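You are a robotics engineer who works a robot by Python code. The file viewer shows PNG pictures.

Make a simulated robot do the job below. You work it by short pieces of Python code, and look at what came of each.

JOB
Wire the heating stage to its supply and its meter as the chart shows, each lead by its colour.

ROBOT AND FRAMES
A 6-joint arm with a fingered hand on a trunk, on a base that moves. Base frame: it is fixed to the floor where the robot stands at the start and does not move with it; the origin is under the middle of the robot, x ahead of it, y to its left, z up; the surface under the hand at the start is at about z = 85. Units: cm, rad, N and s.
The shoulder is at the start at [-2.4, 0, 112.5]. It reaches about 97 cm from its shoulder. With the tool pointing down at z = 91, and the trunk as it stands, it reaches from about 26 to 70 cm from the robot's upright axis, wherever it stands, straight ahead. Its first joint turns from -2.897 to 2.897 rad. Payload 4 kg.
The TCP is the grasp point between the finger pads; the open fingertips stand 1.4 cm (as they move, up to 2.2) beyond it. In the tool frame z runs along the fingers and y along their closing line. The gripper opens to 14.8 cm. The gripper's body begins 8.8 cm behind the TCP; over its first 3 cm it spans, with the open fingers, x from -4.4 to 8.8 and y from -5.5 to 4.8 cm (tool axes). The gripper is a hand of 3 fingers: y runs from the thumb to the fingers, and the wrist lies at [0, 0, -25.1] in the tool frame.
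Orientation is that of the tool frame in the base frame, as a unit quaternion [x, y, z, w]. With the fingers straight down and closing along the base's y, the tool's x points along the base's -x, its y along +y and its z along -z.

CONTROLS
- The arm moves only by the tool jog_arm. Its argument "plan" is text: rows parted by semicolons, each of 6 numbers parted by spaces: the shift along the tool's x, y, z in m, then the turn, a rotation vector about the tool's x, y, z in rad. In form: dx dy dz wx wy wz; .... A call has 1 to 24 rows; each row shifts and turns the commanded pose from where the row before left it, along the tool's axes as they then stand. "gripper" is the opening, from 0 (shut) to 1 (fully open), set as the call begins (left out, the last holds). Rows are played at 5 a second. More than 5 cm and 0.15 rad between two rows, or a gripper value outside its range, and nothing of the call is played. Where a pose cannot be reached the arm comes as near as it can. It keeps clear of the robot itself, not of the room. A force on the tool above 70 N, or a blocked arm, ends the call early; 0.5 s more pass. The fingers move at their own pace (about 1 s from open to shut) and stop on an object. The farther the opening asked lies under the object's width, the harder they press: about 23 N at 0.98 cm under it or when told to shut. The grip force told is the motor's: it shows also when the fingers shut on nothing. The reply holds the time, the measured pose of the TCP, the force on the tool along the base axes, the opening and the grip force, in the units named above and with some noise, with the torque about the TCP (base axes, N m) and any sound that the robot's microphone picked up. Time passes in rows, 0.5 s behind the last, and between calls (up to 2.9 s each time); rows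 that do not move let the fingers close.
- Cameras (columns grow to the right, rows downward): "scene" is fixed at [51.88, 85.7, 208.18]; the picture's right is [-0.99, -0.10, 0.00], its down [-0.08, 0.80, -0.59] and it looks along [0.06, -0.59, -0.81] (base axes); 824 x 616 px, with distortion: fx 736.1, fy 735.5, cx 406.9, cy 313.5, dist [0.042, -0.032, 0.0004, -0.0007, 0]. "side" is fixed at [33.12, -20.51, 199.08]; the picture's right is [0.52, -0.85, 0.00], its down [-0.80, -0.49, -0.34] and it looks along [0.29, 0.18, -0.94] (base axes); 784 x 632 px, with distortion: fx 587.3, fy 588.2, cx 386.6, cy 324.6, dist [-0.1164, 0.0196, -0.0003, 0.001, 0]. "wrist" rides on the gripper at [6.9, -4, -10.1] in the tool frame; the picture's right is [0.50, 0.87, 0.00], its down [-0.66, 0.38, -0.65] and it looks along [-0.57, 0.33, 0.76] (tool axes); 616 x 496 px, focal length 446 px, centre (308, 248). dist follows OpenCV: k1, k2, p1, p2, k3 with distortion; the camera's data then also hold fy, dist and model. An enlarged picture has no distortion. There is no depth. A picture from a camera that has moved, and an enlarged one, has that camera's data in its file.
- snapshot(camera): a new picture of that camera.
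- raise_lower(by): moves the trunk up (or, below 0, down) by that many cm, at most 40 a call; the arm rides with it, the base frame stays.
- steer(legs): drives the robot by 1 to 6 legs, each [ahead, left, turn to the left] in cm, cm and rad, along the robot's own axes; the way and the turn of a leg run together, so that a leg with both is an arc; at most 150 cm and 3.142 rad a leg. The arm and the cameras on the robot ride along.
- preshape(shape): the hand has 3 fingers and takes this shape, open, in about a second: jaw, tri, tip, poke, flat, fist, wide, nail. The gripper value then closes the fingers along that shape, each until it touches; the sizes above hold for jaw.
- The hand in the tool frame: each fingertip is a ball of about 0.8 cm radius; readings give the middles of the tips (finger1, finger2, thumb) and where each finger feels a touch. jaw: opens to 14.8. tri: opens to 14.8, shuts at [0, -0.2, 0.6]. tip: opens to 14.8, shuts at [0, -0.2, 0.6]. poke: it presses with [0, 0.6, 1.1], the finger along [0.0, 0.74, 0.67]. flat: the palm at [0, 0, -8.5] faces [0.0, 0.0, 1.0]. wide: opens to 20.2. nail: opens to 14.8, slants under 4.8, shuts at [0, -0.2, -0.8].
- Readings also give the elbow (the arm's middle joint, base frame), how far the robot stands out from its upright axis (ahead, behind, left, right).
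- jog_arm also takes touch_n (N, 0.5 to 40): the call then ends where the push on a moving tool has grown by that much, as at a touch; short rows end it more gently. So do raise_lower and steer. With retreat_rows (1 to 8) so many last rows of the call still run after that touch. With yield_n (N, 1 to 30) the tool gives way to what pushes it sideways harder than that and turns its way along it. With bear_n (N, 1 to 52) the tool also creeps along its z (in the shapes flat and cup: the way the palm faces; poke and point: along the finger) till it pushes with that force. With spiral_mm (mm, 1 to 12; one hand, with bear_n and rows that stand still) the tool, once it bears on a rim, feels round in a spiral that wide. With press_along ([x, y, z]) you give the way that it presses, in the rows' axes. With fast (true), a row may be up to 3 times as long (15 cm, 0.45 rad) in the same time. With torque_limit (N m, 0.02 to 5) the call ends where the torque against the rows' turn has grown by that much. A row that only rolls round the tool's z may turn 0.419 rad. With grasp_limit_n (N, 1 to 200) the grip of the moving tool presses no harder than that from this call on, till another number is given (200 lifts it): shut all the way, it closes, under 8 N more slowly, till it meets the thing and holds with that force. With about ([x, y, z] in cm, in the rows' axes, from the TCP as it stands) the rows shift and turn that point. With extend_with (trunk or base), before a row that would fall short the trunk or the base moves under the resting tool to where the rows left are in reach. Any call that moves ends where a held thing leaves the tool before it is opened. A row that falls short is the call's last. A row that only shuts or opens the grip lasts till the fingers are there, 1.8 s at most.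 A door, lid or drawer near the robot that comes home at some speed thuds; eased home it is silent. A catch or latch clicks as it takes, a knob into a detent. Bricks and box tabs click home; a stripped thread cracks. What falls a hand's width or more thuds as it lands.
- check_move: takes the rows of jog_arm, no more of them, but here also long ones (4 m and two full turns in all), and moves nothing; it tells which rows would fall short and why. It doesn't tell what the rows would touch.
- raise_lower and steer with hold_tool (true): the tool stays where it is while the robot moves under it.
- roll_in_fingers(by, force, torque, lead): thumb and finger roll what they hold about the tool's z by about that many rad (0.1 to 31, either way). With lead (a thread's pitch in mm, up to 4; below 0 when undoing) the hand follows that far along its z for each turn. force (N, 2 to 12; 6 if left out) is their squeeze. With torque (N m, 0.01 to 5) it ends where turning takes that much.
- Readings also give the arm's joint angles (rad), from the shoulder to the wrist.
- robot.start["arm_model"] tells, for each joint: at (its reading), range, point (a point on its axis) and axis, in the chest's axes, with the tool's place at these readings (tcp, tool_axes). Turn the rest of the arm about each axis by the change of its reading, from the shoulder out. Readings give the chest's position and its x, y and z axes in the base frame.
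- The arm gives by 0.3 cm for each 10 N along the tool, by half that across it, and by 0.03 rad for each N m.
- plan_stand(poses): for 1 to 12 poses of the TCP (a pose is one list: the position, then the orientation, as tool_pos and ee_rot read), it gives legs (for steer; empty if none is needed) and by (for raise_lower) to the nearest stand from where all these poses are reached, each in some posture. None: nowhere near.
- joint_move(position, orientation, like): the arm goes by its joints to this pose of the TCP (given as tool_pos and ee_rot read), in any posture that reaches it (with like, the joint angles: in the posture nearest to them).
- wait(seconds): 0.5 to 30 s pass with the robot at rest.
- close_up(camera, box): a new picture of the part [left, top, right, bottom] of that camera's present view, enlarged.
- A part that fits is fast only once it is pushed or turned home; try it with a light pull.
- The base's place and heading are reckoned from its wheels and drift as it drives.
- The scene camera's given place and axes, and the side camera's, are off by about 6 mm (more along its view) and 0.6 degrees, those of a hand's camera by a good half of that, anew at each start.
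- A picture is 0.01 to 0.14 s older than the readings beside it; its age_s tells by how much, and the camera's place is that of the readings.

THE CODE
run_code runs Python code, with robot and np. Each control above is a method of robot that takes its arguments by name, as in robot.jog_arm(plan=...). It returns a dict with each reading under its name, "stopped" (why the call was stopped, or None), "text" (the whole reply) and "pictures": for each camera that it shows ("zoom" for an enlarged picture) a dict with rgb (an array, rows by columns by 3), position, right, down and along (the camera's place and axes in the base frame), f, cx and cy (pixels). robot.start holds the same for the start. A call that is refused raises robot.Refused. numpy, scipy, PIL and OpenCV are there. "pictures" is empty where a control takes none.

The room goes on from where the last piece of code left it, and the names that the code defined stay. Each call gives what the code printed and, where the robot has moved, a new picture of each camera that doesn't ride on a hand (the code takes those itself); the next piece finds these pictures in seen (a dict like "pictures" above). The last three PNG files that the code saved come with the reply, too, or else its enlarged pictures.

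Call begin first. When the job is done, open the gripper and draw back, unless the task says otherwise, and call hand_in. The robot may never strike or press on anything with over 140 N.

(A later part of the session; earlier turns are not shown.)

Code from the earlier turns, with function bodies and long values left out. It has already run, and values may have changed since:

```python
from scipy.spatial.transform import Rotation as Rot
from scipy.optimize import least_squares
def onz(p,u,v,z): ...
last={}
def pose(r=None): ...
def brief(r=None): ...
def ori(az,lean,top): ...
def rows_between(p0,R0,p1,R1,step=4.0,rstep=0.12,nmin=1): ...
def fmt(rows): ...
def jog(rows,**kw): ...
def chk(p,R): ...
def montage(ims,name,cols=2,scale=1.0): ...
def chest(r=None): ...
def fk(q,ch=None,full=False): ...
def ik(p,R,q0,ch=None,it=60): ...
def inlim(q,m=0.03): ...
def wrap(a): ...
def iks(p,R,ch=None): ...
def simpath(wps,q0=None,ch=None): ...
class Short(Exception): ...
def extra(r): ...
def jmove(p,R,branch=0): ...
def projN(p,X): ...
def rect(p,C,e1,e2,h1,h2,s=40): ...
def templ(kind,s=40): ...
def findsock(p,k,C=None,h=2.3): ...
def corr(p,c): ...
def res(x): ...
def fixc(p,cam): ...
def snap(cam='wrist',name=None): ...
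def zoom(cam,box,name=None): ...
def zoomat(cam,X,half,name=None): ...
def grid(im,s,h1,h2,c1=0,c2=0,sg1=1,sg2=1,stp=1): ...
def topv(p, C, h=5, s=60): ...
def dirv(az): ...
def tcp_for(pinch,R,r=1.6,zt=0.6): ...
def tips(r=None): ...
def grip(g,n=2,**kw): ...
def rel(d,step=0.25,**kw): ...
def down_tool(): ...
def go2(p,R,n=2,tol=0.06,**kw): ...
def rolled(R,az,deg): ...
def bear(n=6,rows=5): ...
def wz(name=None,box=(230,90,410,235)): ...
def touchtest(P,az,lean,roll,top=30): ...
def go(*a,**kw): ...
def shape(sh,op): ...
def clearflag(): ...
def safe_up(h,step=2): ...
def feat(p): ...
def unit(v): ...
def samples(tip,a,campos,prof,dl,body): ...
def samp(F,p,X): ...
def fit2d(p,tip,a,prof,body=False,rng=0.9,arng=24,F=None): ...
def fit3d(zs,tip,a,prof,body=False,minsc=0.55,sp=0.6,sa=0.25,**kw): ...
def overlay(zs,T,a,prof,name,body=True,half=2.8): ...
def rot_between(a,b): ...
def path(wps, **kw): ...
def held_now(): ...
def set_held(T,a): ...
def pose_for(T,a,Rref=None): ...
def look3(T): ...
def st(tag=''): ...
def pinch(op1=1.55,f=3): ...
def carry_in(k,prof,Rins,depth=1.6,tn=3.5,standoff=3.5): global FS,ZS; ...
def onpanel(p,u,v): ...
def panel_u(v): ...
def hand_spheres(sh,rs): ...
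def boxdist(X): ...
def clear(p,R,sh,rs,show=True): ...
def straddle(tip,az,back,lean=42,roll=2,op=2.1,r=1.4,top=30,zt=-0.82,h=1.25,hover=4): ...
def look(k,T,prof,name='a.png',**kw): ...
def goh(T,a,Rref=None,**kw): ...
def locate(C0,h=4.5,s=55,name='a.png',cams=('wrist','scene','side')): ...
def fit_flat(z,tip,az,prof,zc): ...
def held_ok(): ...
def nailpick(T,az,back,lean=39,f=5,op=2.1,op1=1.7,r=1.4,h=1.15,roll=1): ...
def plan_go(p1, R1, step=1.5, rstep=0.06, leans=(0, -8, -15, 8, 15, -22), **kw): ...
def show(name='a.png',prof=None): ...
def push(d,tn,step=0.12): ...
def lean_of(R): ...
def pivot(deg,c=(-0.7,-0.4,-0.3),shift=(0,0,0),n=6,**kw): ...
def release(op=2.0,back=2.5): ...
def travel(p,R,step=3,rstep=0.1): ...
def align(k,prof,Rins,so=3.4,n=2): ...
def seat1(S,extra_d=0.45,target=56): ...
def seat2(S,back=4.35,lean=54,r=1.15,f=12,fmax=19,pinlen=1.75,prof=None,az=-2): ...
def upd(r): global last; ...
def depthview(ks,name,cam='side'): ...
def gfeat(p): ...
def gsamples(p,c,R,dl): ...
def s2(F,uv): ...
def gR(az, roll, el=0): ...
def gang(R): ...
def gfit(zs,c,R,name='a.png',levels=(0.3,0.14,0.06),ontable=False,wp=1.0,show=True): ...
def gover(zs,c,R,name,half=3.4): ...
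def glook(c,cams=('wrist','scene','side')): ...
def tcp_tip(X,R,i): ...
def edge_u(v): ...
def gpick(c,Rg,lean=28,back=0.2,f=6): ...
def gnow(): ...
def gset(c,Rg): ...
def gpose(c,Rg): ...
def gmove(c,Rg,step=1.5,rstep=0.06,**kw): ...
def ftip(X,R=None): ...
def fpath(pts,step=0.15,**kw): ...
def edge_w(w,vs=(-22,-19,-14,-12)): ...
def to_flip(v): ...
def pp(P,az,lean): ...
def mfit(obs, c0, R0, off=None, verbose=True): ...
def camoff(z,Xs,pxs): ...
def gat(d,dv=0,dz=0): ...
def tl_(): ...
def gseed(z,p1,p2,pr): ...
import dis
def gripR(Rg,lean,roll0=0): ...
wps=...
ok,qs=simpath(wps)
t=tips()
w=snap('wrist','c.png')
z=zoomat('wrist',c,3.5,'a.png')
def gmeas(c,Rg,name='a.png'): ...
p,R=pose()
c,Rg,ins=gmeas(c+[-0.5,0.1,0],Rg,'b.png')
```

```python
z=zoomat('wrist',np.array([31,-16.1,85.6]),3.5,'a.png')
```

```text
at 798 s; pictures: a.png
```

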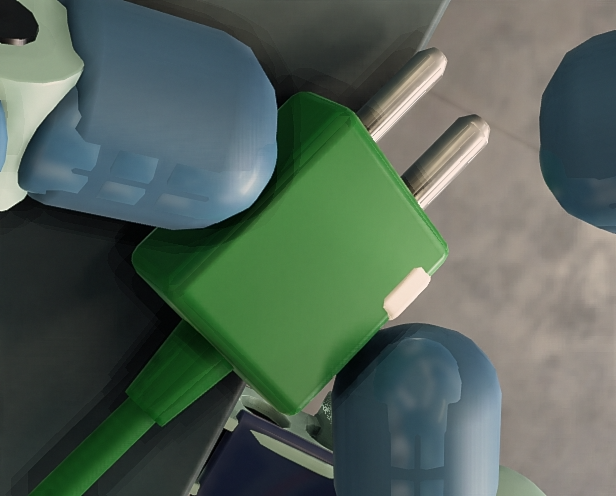

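```python
c,Rg=gseed(z,(439,54),(482,121),(144,411))
print([np.round(onz(z,*q,84.9),2) for q in [(449,0),(188,494)]], onz(z,293,412,86.15), onz(z,447,252,86.15))
```

```text
seed [ 31.12 -15.85  85.6 ] -109.76413641230391 5.132440568489273
[array([ 30.44, -19.32,  84.9 ]), array([ 30.5 , -12.43,  84.9 ])] [ 30.49 -14.35  86.15] [ 29.65 -16.76  86.15]
at 798 s; pictures: none, as the robot has not moved
```

```python
p,R=pose(); go(p+[-0.28,0.05,0.0],R,0.07,0.04); print(pose()[0]-p)
z=zoomat('wrist',np.array([30.8,-15.9,85.6]),3.5,'a.png')
```

```text
go err 0.19 cm 0.000 rad p [ 30.1  -16.95  86.04] q [ 0.64  0.02  0.    1.9  -0.45  0.98  2.69] F [0.09 0.35 0.4 ] []
[-0.21  0.15 -0.14]
at 800 s; pictures: scene, side, a.png
```

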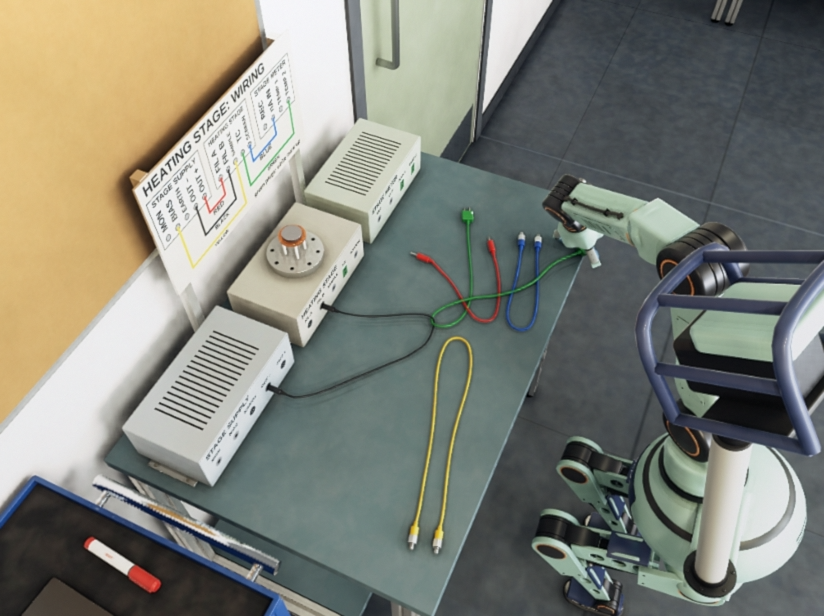

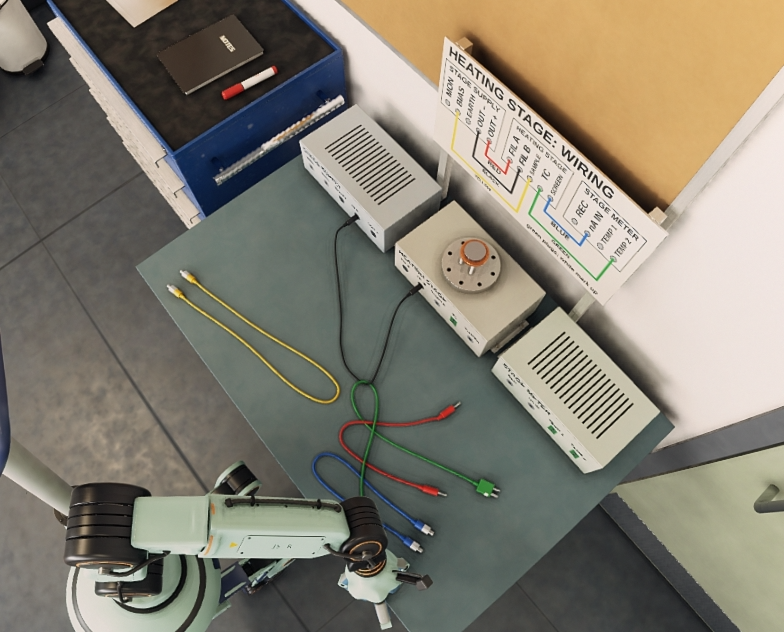

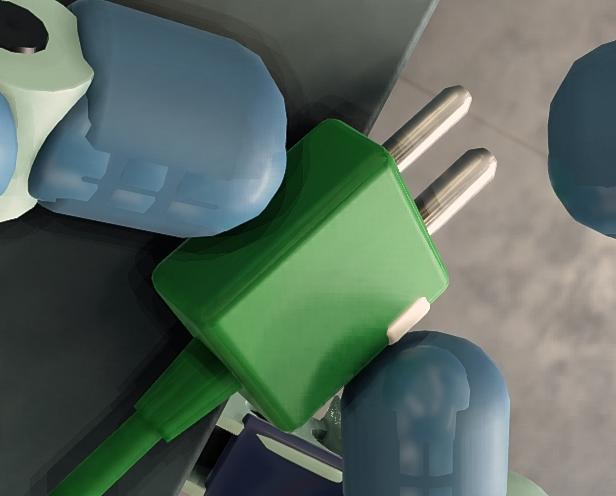

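```python
c,Rg=gseed(z,(464,92),(490,154),(150,425))
p,R=pose(); go(p+[0.2,-0.05,0.05],R,0.07,0.04); print(pose()[0]-p)
z=zoomat('wrist',np.array([30.8,-15.9,85.6]),3.5,'a.png'); z2=zoomat('scene',np.array([30.8,-15.9,85.6]),3.5,'b.png')
```

```text
seed [ 30.65 -15.45  85.6 ] -113.16485415830132 5.117875412182003
go err 0.04 cm 0.000 rad p [ 30.27 -17.02  86.11] q [ 0.63  0.02  0.    1.89 -0.44  0.99  2.68] F [-0.22 -0.92 -0.2 ] []
[ 0.17 -0.07  0.07]
at 801 s; pictures: scene, side, a.png, b.png
```

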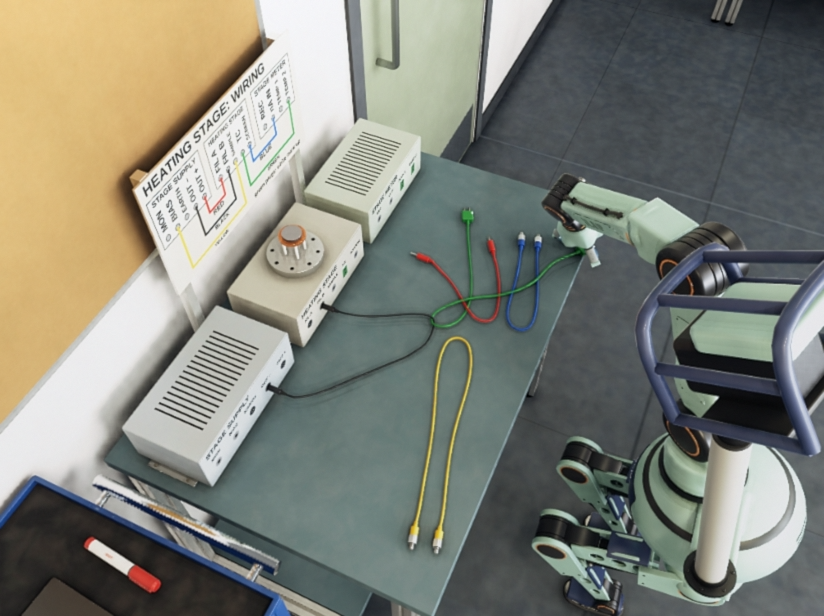

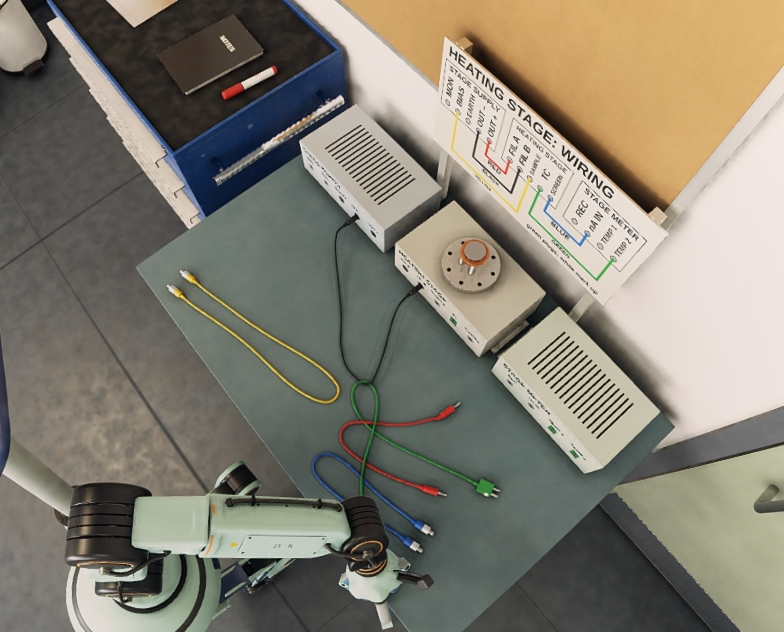

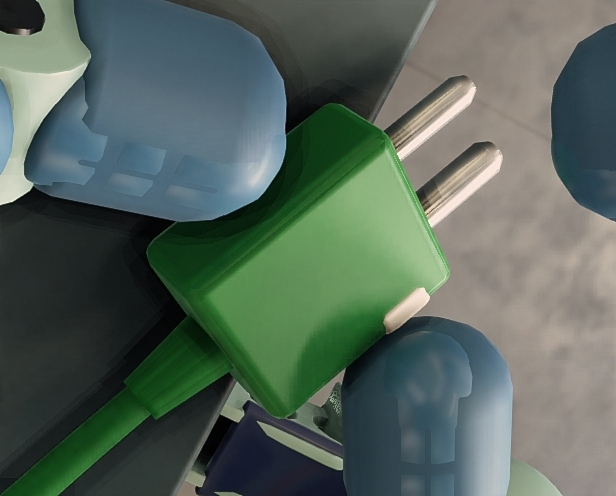

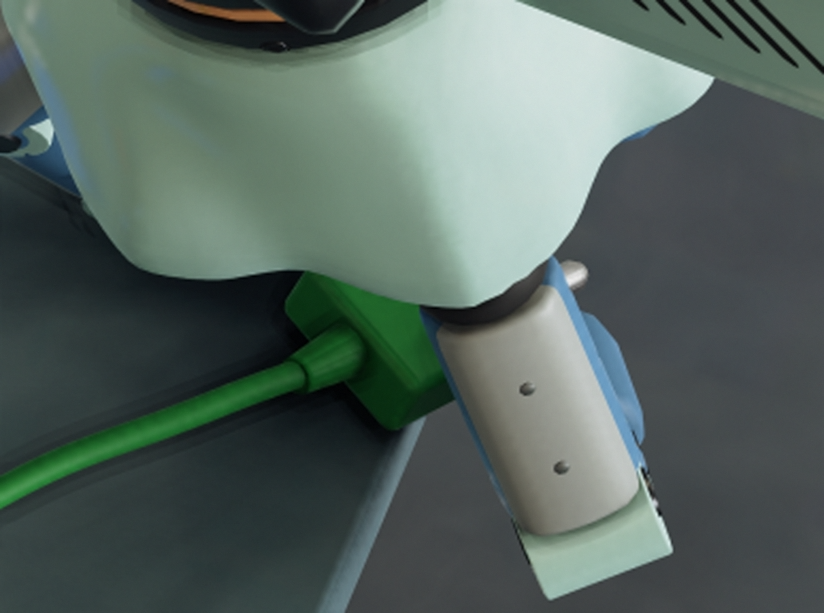

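```python
p,R=pose(); t=tips()
R2=rolled(R,-113,5); p2=t[2]-R2@(R.T@(t[2]-p))
path([(p2+[0.25,-0.1,0],R2,0.07,0.02),(p2+[0.75,-0.3,0],R2,0.08,0.02)])
print(tips())
z=zoomat('wrist',np.array([31.0,-15.9,85.6]),3.5,'a.png'); z2=zoomat('scene',np.array([31,-15.9,85.6]),3.5,'b.png')
```

```text
[[ 30.17 -18.85  88.21]
 [ 29.79 -15.04  86.12]
 [ 33.64 -16.94  86.48]]
at 803 s; pictures: scene, side, a.png, b.png
```

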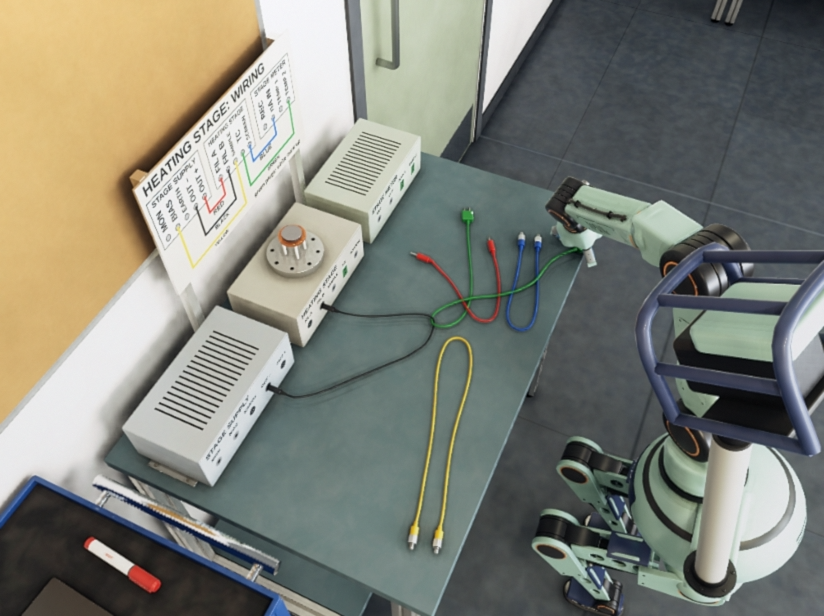

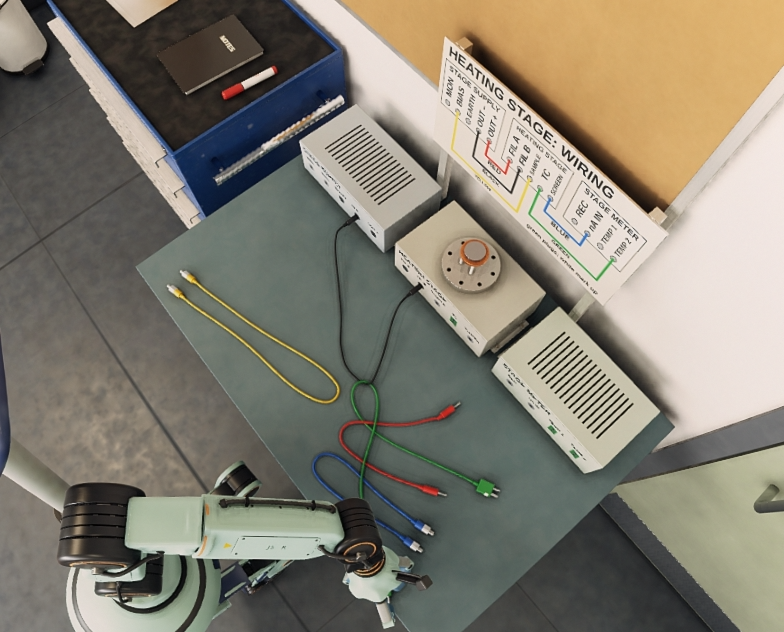

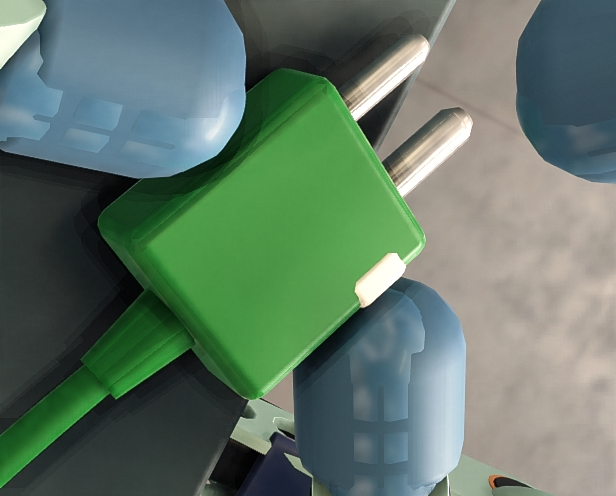

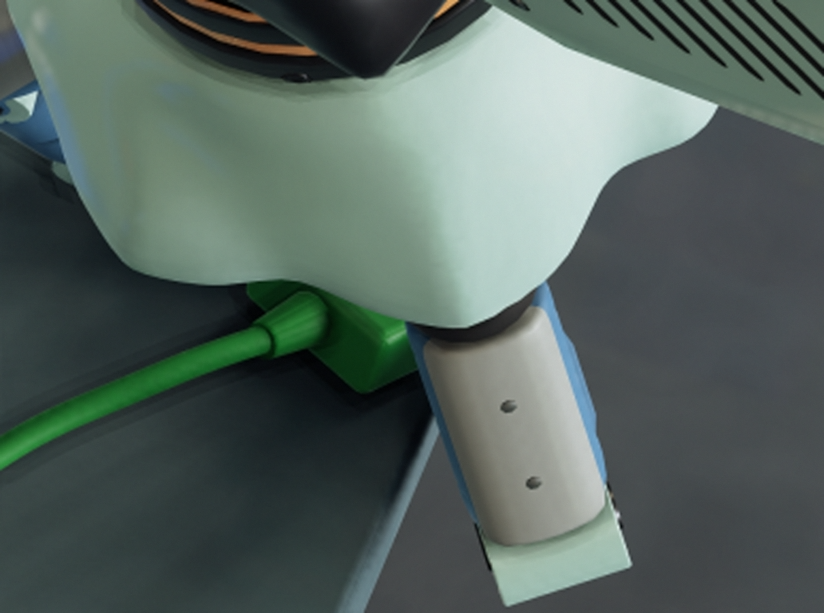

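```python
c,Rg=gseed(z,(421,42),(464,116),(97,380))
print([np.round(onz(z,*q,84.9),2) for q in [(455,0),(206,494)]])
az=gang(Rg)[0]; RG=rolled(ori(az,30,30),az,1)
p=tcp_for(np.array([c[0],c[1],86.1])-dirv(az)*0.2,RG,2.2,-0.82)
go(p,RG,0.1,0.02,touch_n=2.5)
grip(2.3/14.8,3)
t=tips(); print(t,(t[1]+t[2])/2)
z=zoomat('wrist',np.array([31.0,-15.9,85.6]),3.5,'a.png')
```

```text
seed [ 31.61 -15.74  85.6 ] -115.04694368529434 5.097875257893603
[array([ 30.37, -19.17,  84.9 ]), array([ 30.35, -12.36,  84.9 ])]
go err 0.14 cm 0.005 rad p [ 31.2  -16.72  85.86] q [ 0.61  0.03  0.    1.89 -0.46  0.97  2.72] F [ 0.35 -1.04  0.9 ] ['touch: [-, -, [-0.51, -2.74, -0.1]]']
grip 2.58 5.6 [[1.45, 0.79, -1.01], [-1.75, 1.2, -0.79], [-0.02, -2.14, -0.87]] F [ 0.16 -0.13  0.19] ['touch: [-, [-1.4, 0.73, -0.78], [-0.33, -1.64, -0.76]]']
[[ 30.8  -17.56  87.53]
 [ 29.95 -14.83  86.03]
 [ 33.43 -16.25  86.07]] [ 31.69 -15.54  86.05]
at 806 s; pictures: scene, side, a.png
```

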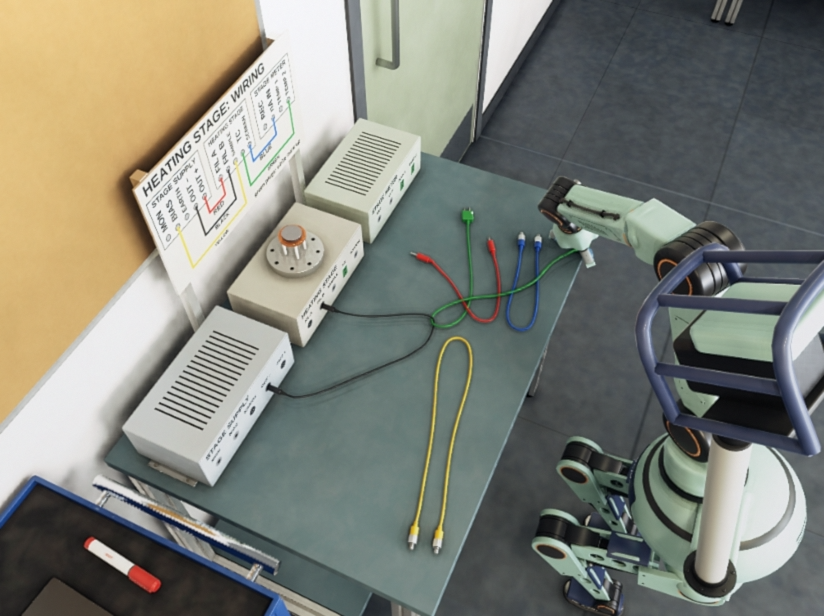

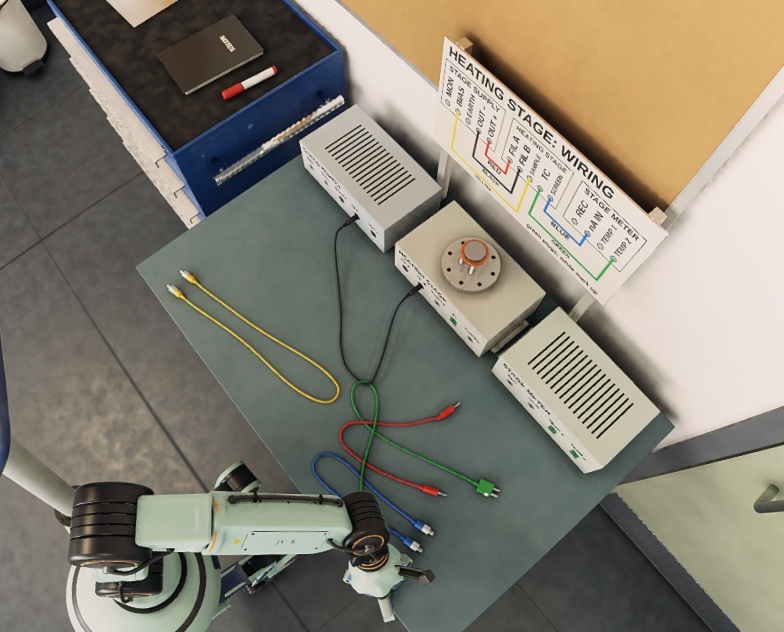

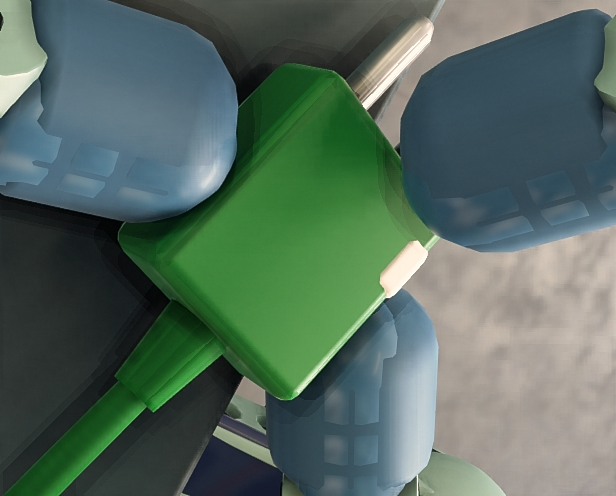

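```python
def ins_from(z,pin,corner,rel_,e1,e2):
    a=onz(z,*pin,85.6); k=onz(z,*corner,86.15); r=onz(z,*rel_,85.6)
    A=np.array([[2.78,-0.55],[-1.31,1.17],[-2.38,0]]); B=np.array([a[:2],k[:2],r[:2]])
    def f(x):
        Rr=gR(x[2],0)[:2,:2]; return (x[:2]+A@Rr.T-B).ravel()
    s=least_squares(f,[31,-16,-112]); E=np.array([onz(z,*e1,84.9),onz(z,*e2,84.9)]); eu=np.interp(s.x[1],E[:,1],E[:,0])
    print('c',np.round(s.x,2),'edge',round(eu,2),'inside',round(s.x[0]-eu,2),np.round(s.fun,2)); return np.array([s.x[0],s.x[1],85.6]),gR(s.x[2],0)
ins_from(z,(427,24),(290,397),(136,394),(446,0),(186,494))
p,R=pose(); go(p+[-0.82,0,0.03],R,0.1,0.02); print(pose()[0]-p)
z=zoomat('wrist',np.array([30.6,-15.7,85.6]),3.5,'a.png')
```

```text
c [  31.34  -15.92 -108.53] edge 30.45 inside 0.88 [ 0.   -0.01  0.01  0.03 -0.02 -0.02]
go err 0.16 cm 0.000 rad p [ 30.31 -16.69  85.71] q [ 0.63  0.02  0.    1.92 -0.46  0.95  2.71] F [ 0.82  0.7  -0.6 ] ['touch: [-, [-1.46, 0.58, -0.73], [-0.24, -1.56, -0.77]]']
[-0.87  0.02 -0.12]
at 808 s; pictures: scene, side, a.png
```

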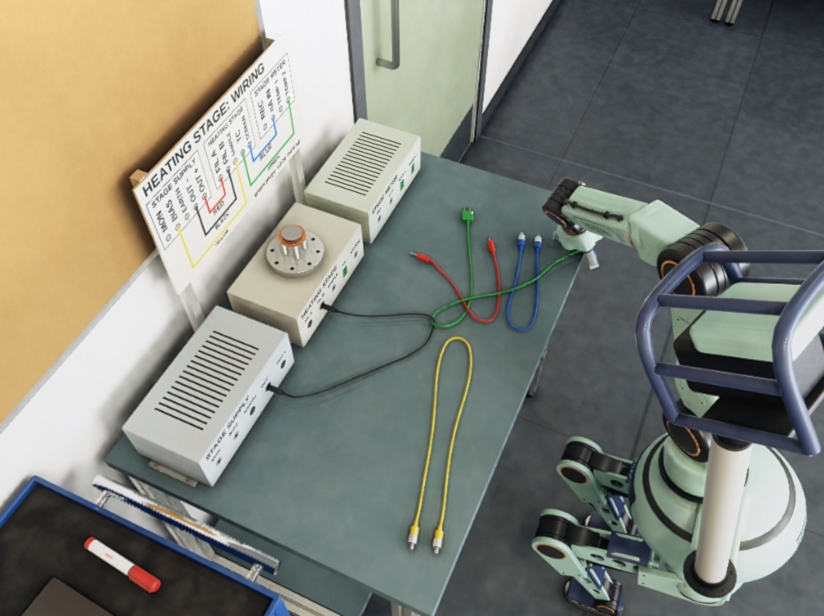

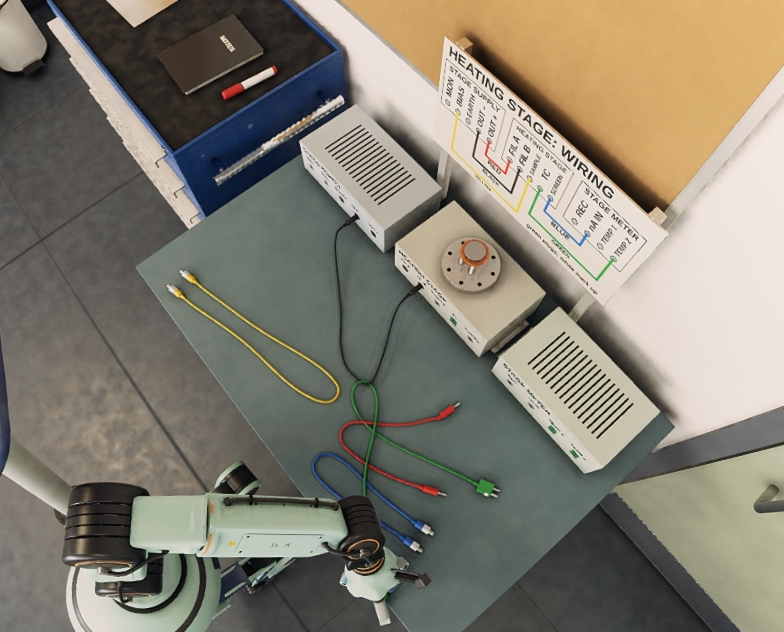

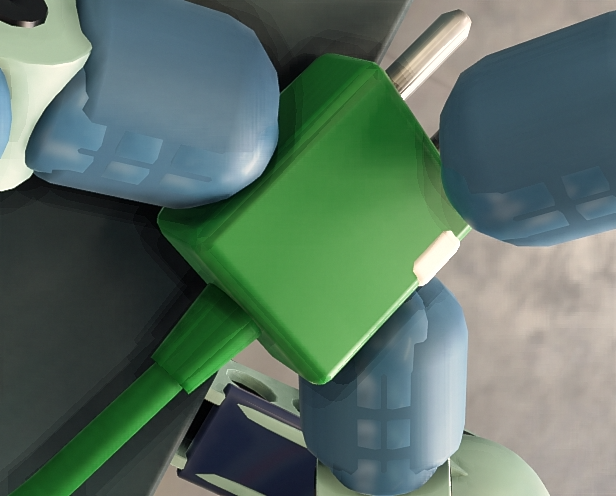

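```python
c,Rg=ins_from(z,(463,17),(323,381),(170,378),(412,0),(154,494))
p,R=pose(); go(p+[0.35,0,0.08],R,0.08,0.02); print(pose()[0]-p)
z=zoomat('wrist',np.array([30.7,-15.7,85.6]),3.5,'a.png')
```

```text
c [  30.6   -16.01 -109.51] edge 30.48 inside 0.11 [ 0.01 -0.01  0.01  0.04 -0.02 -0.03]
go err 0.11 cm 0.000 rad p [ 30.7  -16.79  85.78] q [ 0.62  0.02  0.    1.9  -0.45  0.96  2.72] F [-0.09 -0.35 -0.2 ] ['touch: [-, [-1.45, 0.57, -0.65], [-0.33, -1.64, -0.92]]']
[ 0.39 -0.1   0.07]
at 810 s; pictures: scene, side, a.png
```

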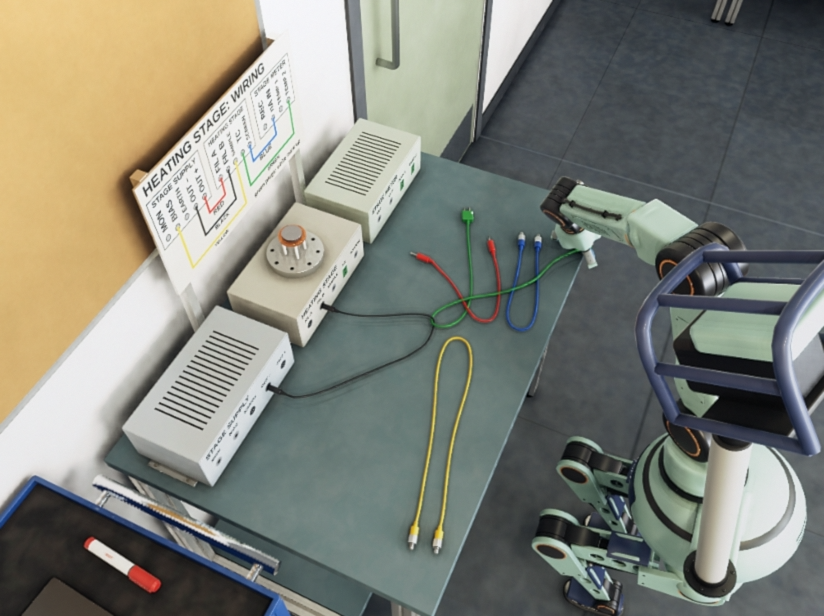

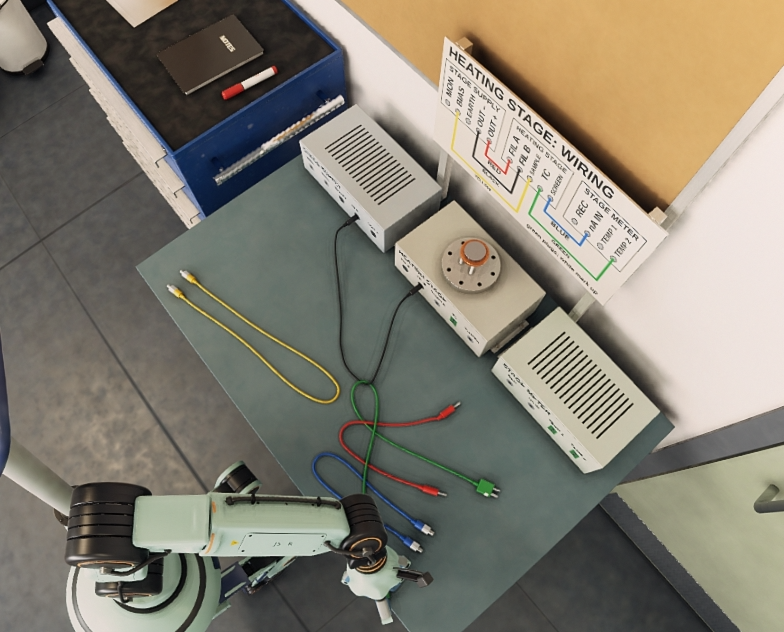

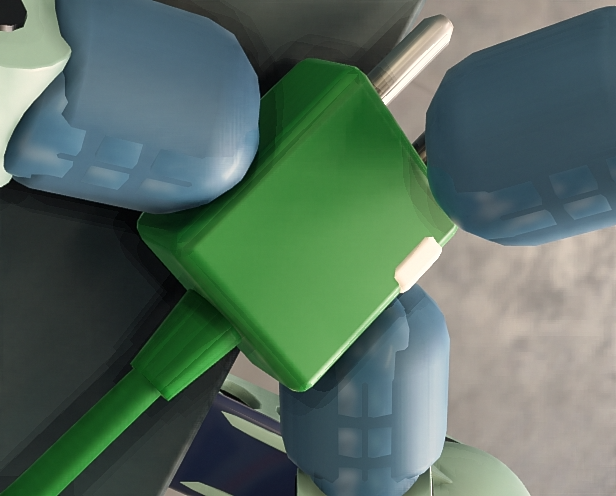

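```python
c,Rg=ins_from(z,(446,22),(304,388),(150,384),(425,0),(164,494))
grip(3.3/14.8,4)
z=zoomat('wrist',np.array([30.7,-15.7,85.6]),3.5,'a.png'); print(tips())
```

```text
c [  30.89  -15.86 -109.7 ] edge 30.44 inside 0.45 [ 0.01 -0.01  0.01  0.04 -0.02 -0.03]
grip 3.32 0.1 [[2.08, 1.24, -0.76], [-2.12, 1.26, -0.74], [0.01, -2.48, -0.74]] F [ 0.13 -0.1  -0.07] []
[[ 29.9  -18.32  87.66]
 [ 29.34 -14.59  85.81]
 [ 33.25 -16.4   85.87]]
at 811 s; pictures: scene, side, a.png
```

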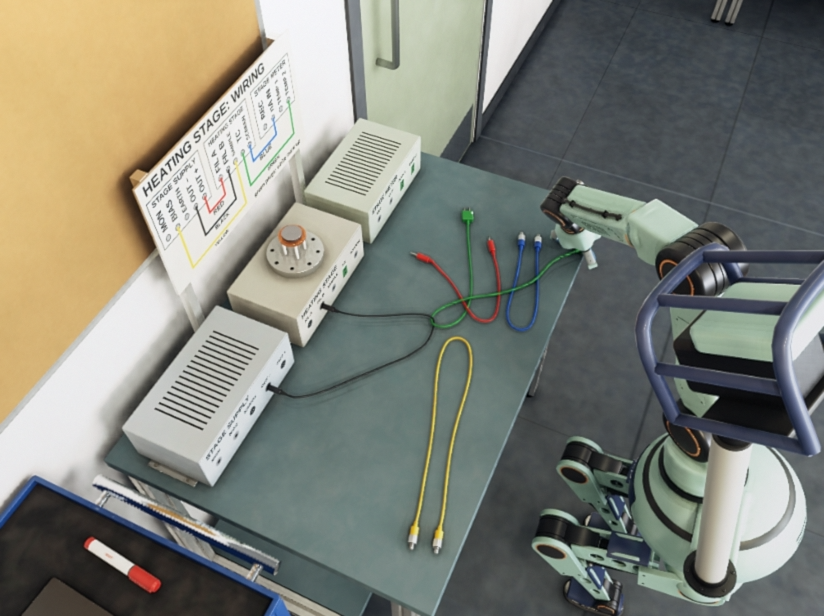

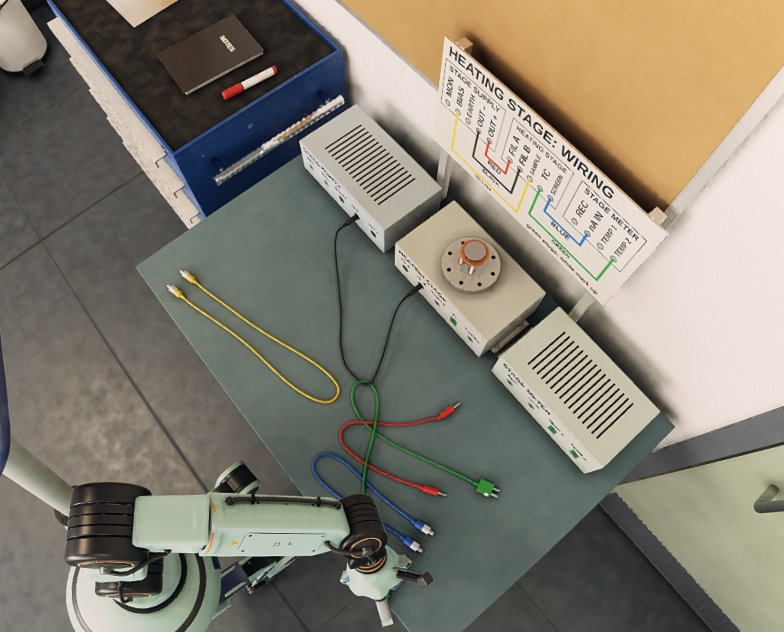

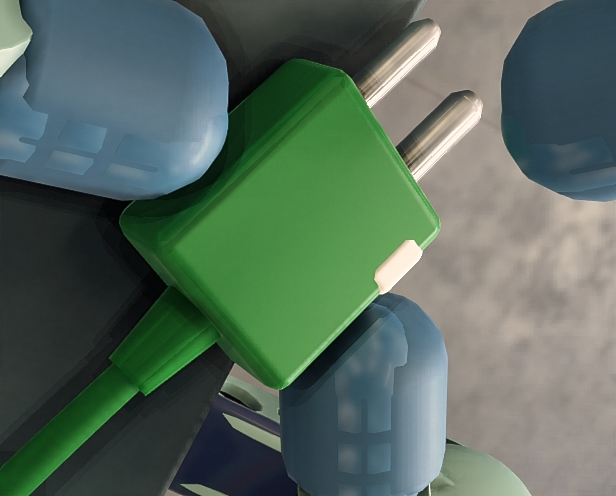

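```python
c,Rg=ins_from(z,(433,26),(283,386),(127,378),(425,0),(164,494))
grip(2.3/14.8,3)
p,R=pose(); go(p+[-0.22,0,0.02],R,0.07,0.02); print(pose()[0]-p)
grip(3.3/14.8,4)
z=zoomat('wrist',np.array([30.7,-15.7,85.6]),3.5,'a.png'); print(tips())
```

```text
c [  31.1   -15.81 -111.63] edge 30.44 inside 0.66 [ 0.   -0.06  0.01  0.07 -0.02 -0.01]
grip 2.58 5.9 [[1.38, 0.83, -1.07], [-1.74, 1.16, -0.76], [0.02, -2.21, -0.82]] F [-0.02 -0.33  0.14] ['touch: [-, [-1.41, 0.73, -0.52], [-0.29, -1.64, -0.67]]']
go err 0.21 cm 0.000 rad p [ 30.34 -16.84  85.97] q [ 0.63  0.02  0.    1.91 -0.45  0.96  2.71] F [0.22 0.28 0.5 ] ['touch: [-, [-1.42, 0.67, -0.51], [-0.31, -1.65, -0.66]]']
[-0.35 -0.05  0.17]
grip 3.17 0.0 [[2.05, 1.19, -0.79], [-2.1, 1.26, -0.8], [0.0, -2.42, -0.76]] F [-0.08  0.03 -0.14] []
[[ 29.6  -18.32  87.83]
 [ 29.01 -14.62  86.04]
 [ 32.84 -16.42  86.06]]
at 815 s; pictures: scene, side, a.png
```

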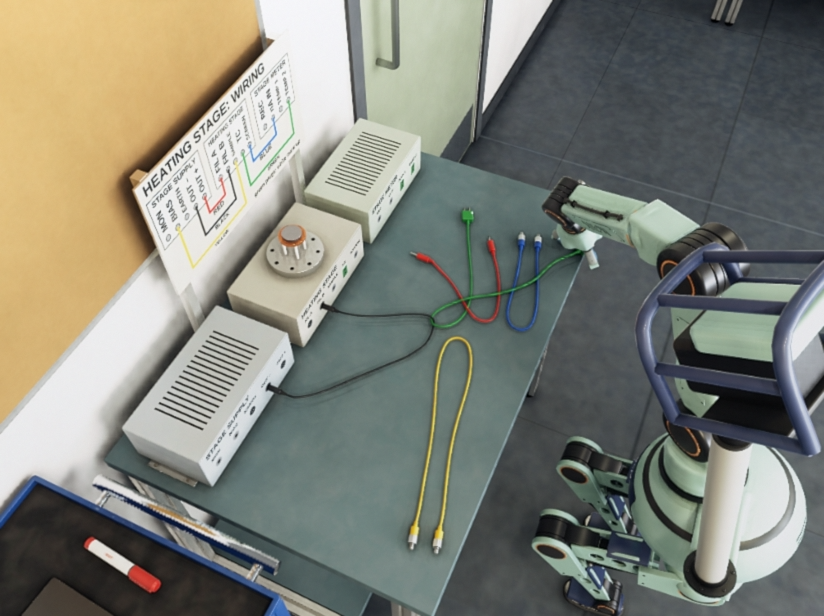

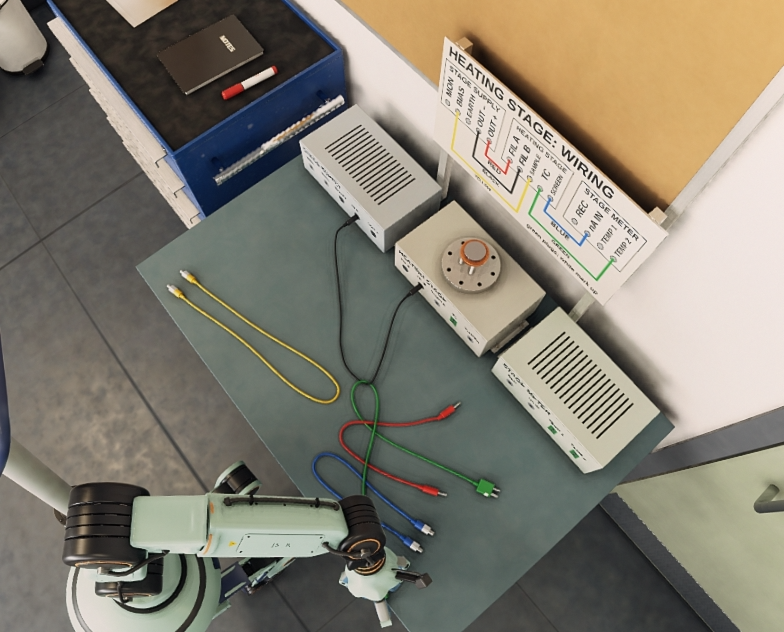

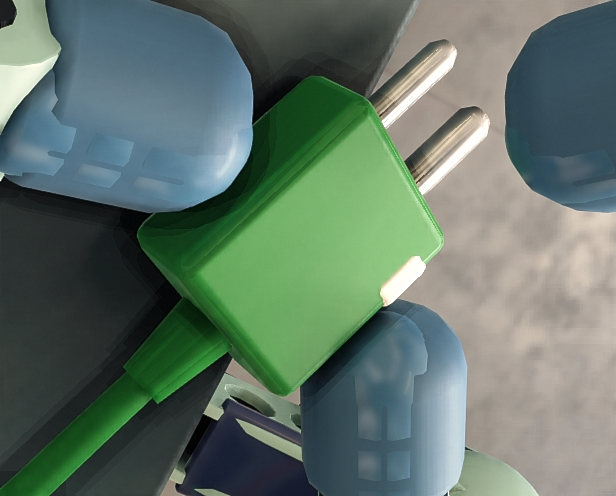

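```python
grip(2.3/14.8,3)
p,R=pose(); go(p+[0.4,0,-0.1],R,0.08,0.02); print(pose()[0]-p)
grip(3.3/14.8,4)
z=zoomat('wrist',np.array([30.9,-15.7,85.6]),3.5,'a.png'); print(tips())
for az_,lean,roll in [(-111,45,33),(-105,45,33),(-111,50,33),(-117,68,0),(-111,45,0)]:
    R=rolled(ori(az_,lean,30),az_,roll); p=tcp_for(np.array([31,-16,85.1]),R,2.05,-0.82)
    print(az_,lean,roll,[(np.round(q,2).tolist(),ok) for q,ok in iks(p,R)])
dis.dis(jmove)
```

```text
grip 2.58 5.5 [[1.34, 0.84, -1.1], [-1.71, 1.31, -0.8], [0.07, -2.02, -0.78]] F [0.16 0.14 0.  ] ['touch: [-, [-1.53, 0.73, -0.23], [-0.38, -1.48, -0.26]]']
go err 0.11 cm 0.000 rad p [ 30.85 -16.82  85.85] q [ 0.62  0.03  0.    1.9  -0.46  0.96  2.72] F [-0.44  0.06  1.6 ] ['touch: [-, [-1.44, 0.58, -0.29], [-0.35, -1.67, -0.34]]']
[ 0.5   0.01 -0.12]
grip 3.25 0.1 [[2.14, 1.2, -0.75], [-2.08, 1.34, -0.83], [0.03, -2.42, -0.83]] F [-0.05  0.11 -0.03] []
[[ 30.11 -18.41  87.71]
 [ 29.45 -14.62  85.97]
 [ 33.37 -16.41  86.01]]
-111 45 33 [([0.51, -0.12, 0.0, 2.35, 1.69, -0.62, 0.85], True), ([0.5, -0.12, 0.0, 2.35, -1.45, 0.62, -2.29], True)]
-105 45 33 [([0.55, -0.15, 0.0, 2.39, 1.55, -0.52, 0.89], True), ([0.55, -0.15, 0.0, 2.4, -1.59, 0.52, -2.25], True)]
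-111 50 33 [([0.45, -0.08, 0.0, 2.34, 1.66, -0.75, 0.92], True), ([0.45, -0.08, 0.0, 2.34, -1.48, 0.75, -2.22], True)]
-117 68 0 [([0.32, 0.21, 0.0, 2.01, 1.99, -1.32, 0.33], True), ([0.32, 0.21, 0.0, 2.01, -1.15, 1.32, -2.81], True)]
-111 45 0 [([0.48, 0.04, 0.0, 2.01, 2.3, -0.98, -0.09], True), ([0.48, 0.04, 0.0, 2.01, -0.84, 0.98, 3.05], False)]
 20           RESUME                   0

 21           LOAD_GLOBAL              1 (iks + NULL)
              LOAD_FAST_LOAD_FAST      1 (p, R)
              CALL                     2
              LOAD_FAST                2 (branch)
              BINARY_SUBSCR
              UNPACK_SEQUENCE          2
              STORE_FAST_STORE_FAST   52 (q, ok)
              LOAD_FAST                4 (ok)
              TO_BOOL
              POP_JUMP_IF_TRUE         7 (to L1)
              LOAD_ASSERTION_ERROR
              LOAD_FAST                3 (q)
              CALL                     0
              RAISE_VARARGS            1

 22   L1:     LOAD_GLOBAL              3 (upd + NULL)
              LOAD_GLOBAL              4 (robot)
              LOAD_ATTR                7 (joint_move + NULL|self)
              LOAD_GLOBAL              9 (list + NULL)
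              LOAD_GLOBAL             11 (map + NULL)
              LOAD_GLOBAL             12 (float)
              LOAD_GLOBAL             15 (T2B + NULL)
              LOAD_FAST                0 (p)
              CALL                     1
              CALL                     2
              CALL                     1
              LOAD_GLOBAL              9 (list + NULL)
              LOAD_GLOBAL             11 (map + NULL)
              LOAD_GLOBAL             12 (float)
              LOAD_GLOBAL             16 (Rot)
              LOAD_ATTR               19 (from_matrix + NULL|self)
              LOAD_GLOBAL             20 (RB)
              LOAD_FAST                1 (R)
              BINARY_OP                4 (@)
              CALL                     1
              LOAD_ATTR               23 (as_quat + NULL|self)
              CALL                     0
              CALL                     2
              CALL                     1
              LOAD_GLOBAL              9 (list + NULL)
              LOAD_GLOBAL             11 (map + NULL)
              LOAD_GLOBAL             12 (float)
              LOAD_FAST                3 (q)
              CALL                     2
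              CALL                     1
              LOAD_CONST               1 (('position', 'orientation', 'like'))
              CALL_KW                  3
              CALL                     1
              STORE_FAST               5 (r)

 23           LOAD_GLOBAL             25 (print + NULL)
              LOAD_CONST               2 ('jmove')
              LOAD_GLOBAL             27 (pose + NULL)
              CALL                     0
              LOAD_CONST               3 (0)
              BINARY_SUBSCR
              LOAD_FAST                5 (r)
              LOAD_CONST               4 ('joint angles')
              BINARY_SUBSCR
              LOAD_FAST                5 (r)
              LOAD_CONST               5 ('stopped')
              BINARY_SUBSCR
              LOAD_GLOBAL             29 (extra + NULL)
              LOAD_FAST                5 (r)
              CALL                     1
              CALL                     5
              POP_TOP
              LOAD_FAST                5 (r)
              RETURN_VALUE
at 820 s; pictures: scene, side, a.png
```

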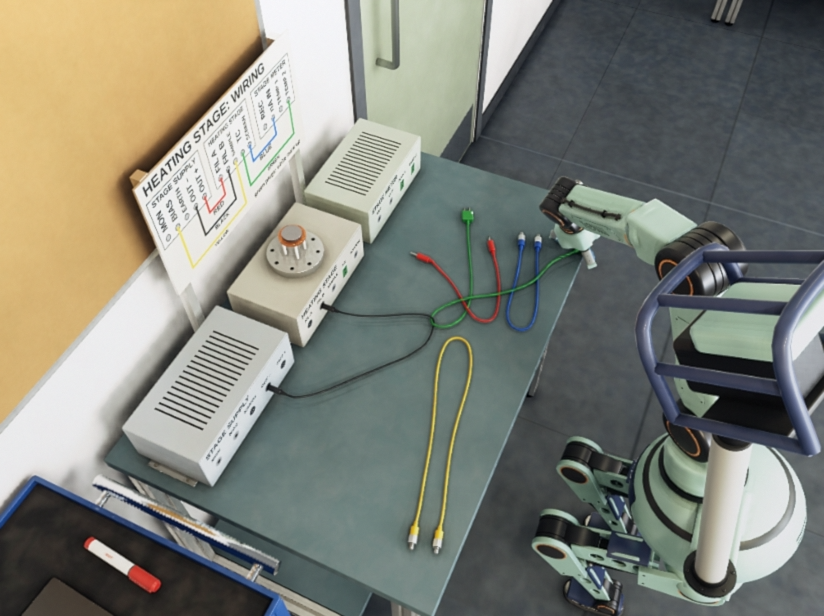

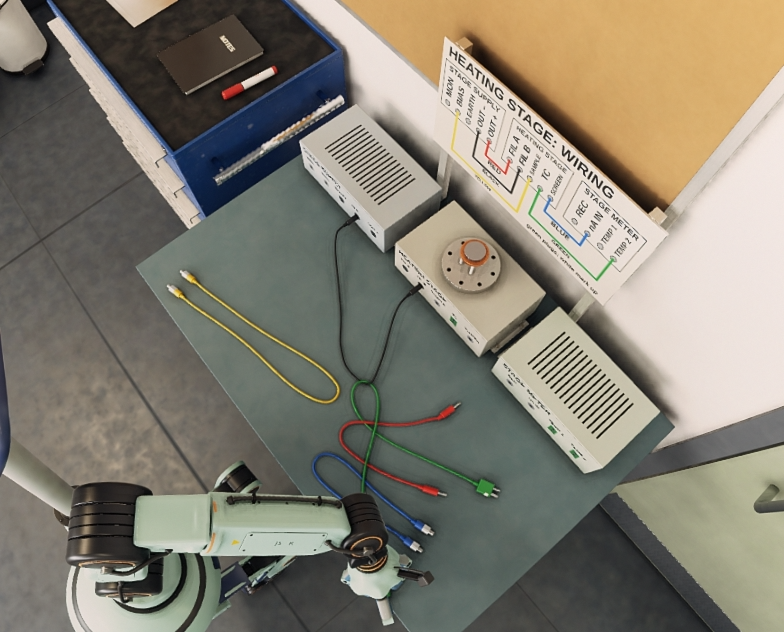

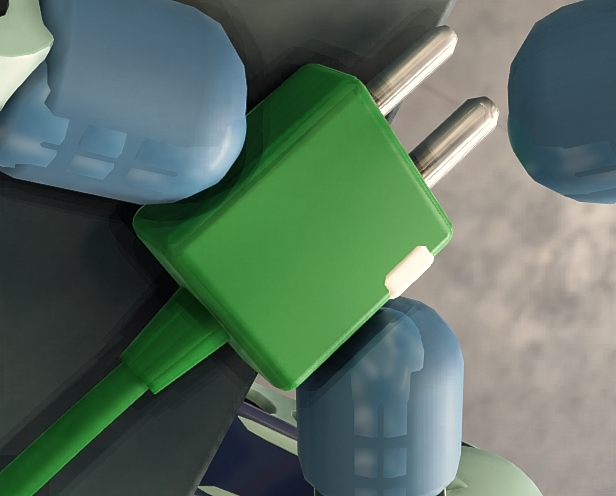

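```python
GC,GRg=ins_from(z,(450,33),(502-210,386),(137,374),(452,0),(192,494))
grip(4.3/14.8,2)
p,R=pose(); path([(p+[0,0,2.5],R,0.4,0.05),(p+[-2,0,14],R,1.5,0.05)])
AZ=-111
RS=rolled(ori(AZ,46,30),AZ,33)
jmove(np.array([29,-17,100.]),RS,0)
print(last['joint angles'])
```

```text
c [  31.15  -15.85 -113.35] edge 30.32 inside 0.84 [ 0.   -0.05  0.02  0.07 -0.02 -0.01]
grip 4.22 0.0 [[2.55, 1.45, -0.81], [-2.65, 1.51, -0.83], [0.02, -2.94, -0.81]] F [-0.44  0.2   0.61] ['touch: [-, -, [-0.52, -3.34, -0.14]]']
Traceback (most recent call last):
  File "code152", line 6, in <module>
    jmove(np.array([29,-17,100.]),RS,0)
    ~~~~~^^^^^^^^^^^^^^^^^^^^^^^^^^^^^^
  File "code12", line 22, in jmove
    r=upd(robot.joint_move(position=list(map(float,T2B(p))),orientation=list(map(float,Rot.from_matrix(RB@R).as_quat())),like=list(map(float,q))))
          ~~~~~~~~~~~~~~~~^^^^^^^^^^^^^^^^^^^^^^^^^^^^^^^^^^^^^^^^^^^^^^^^^^^^^^^^^^^^^^^^^^^^^^^^^^^^^^^^^^^^^^^^^^^^^^^^^^^^^^^^^^^^^^^^^^^^^^^
Refused: it found no way there; nothing moved
at 824 s; pictures: scene, side
```

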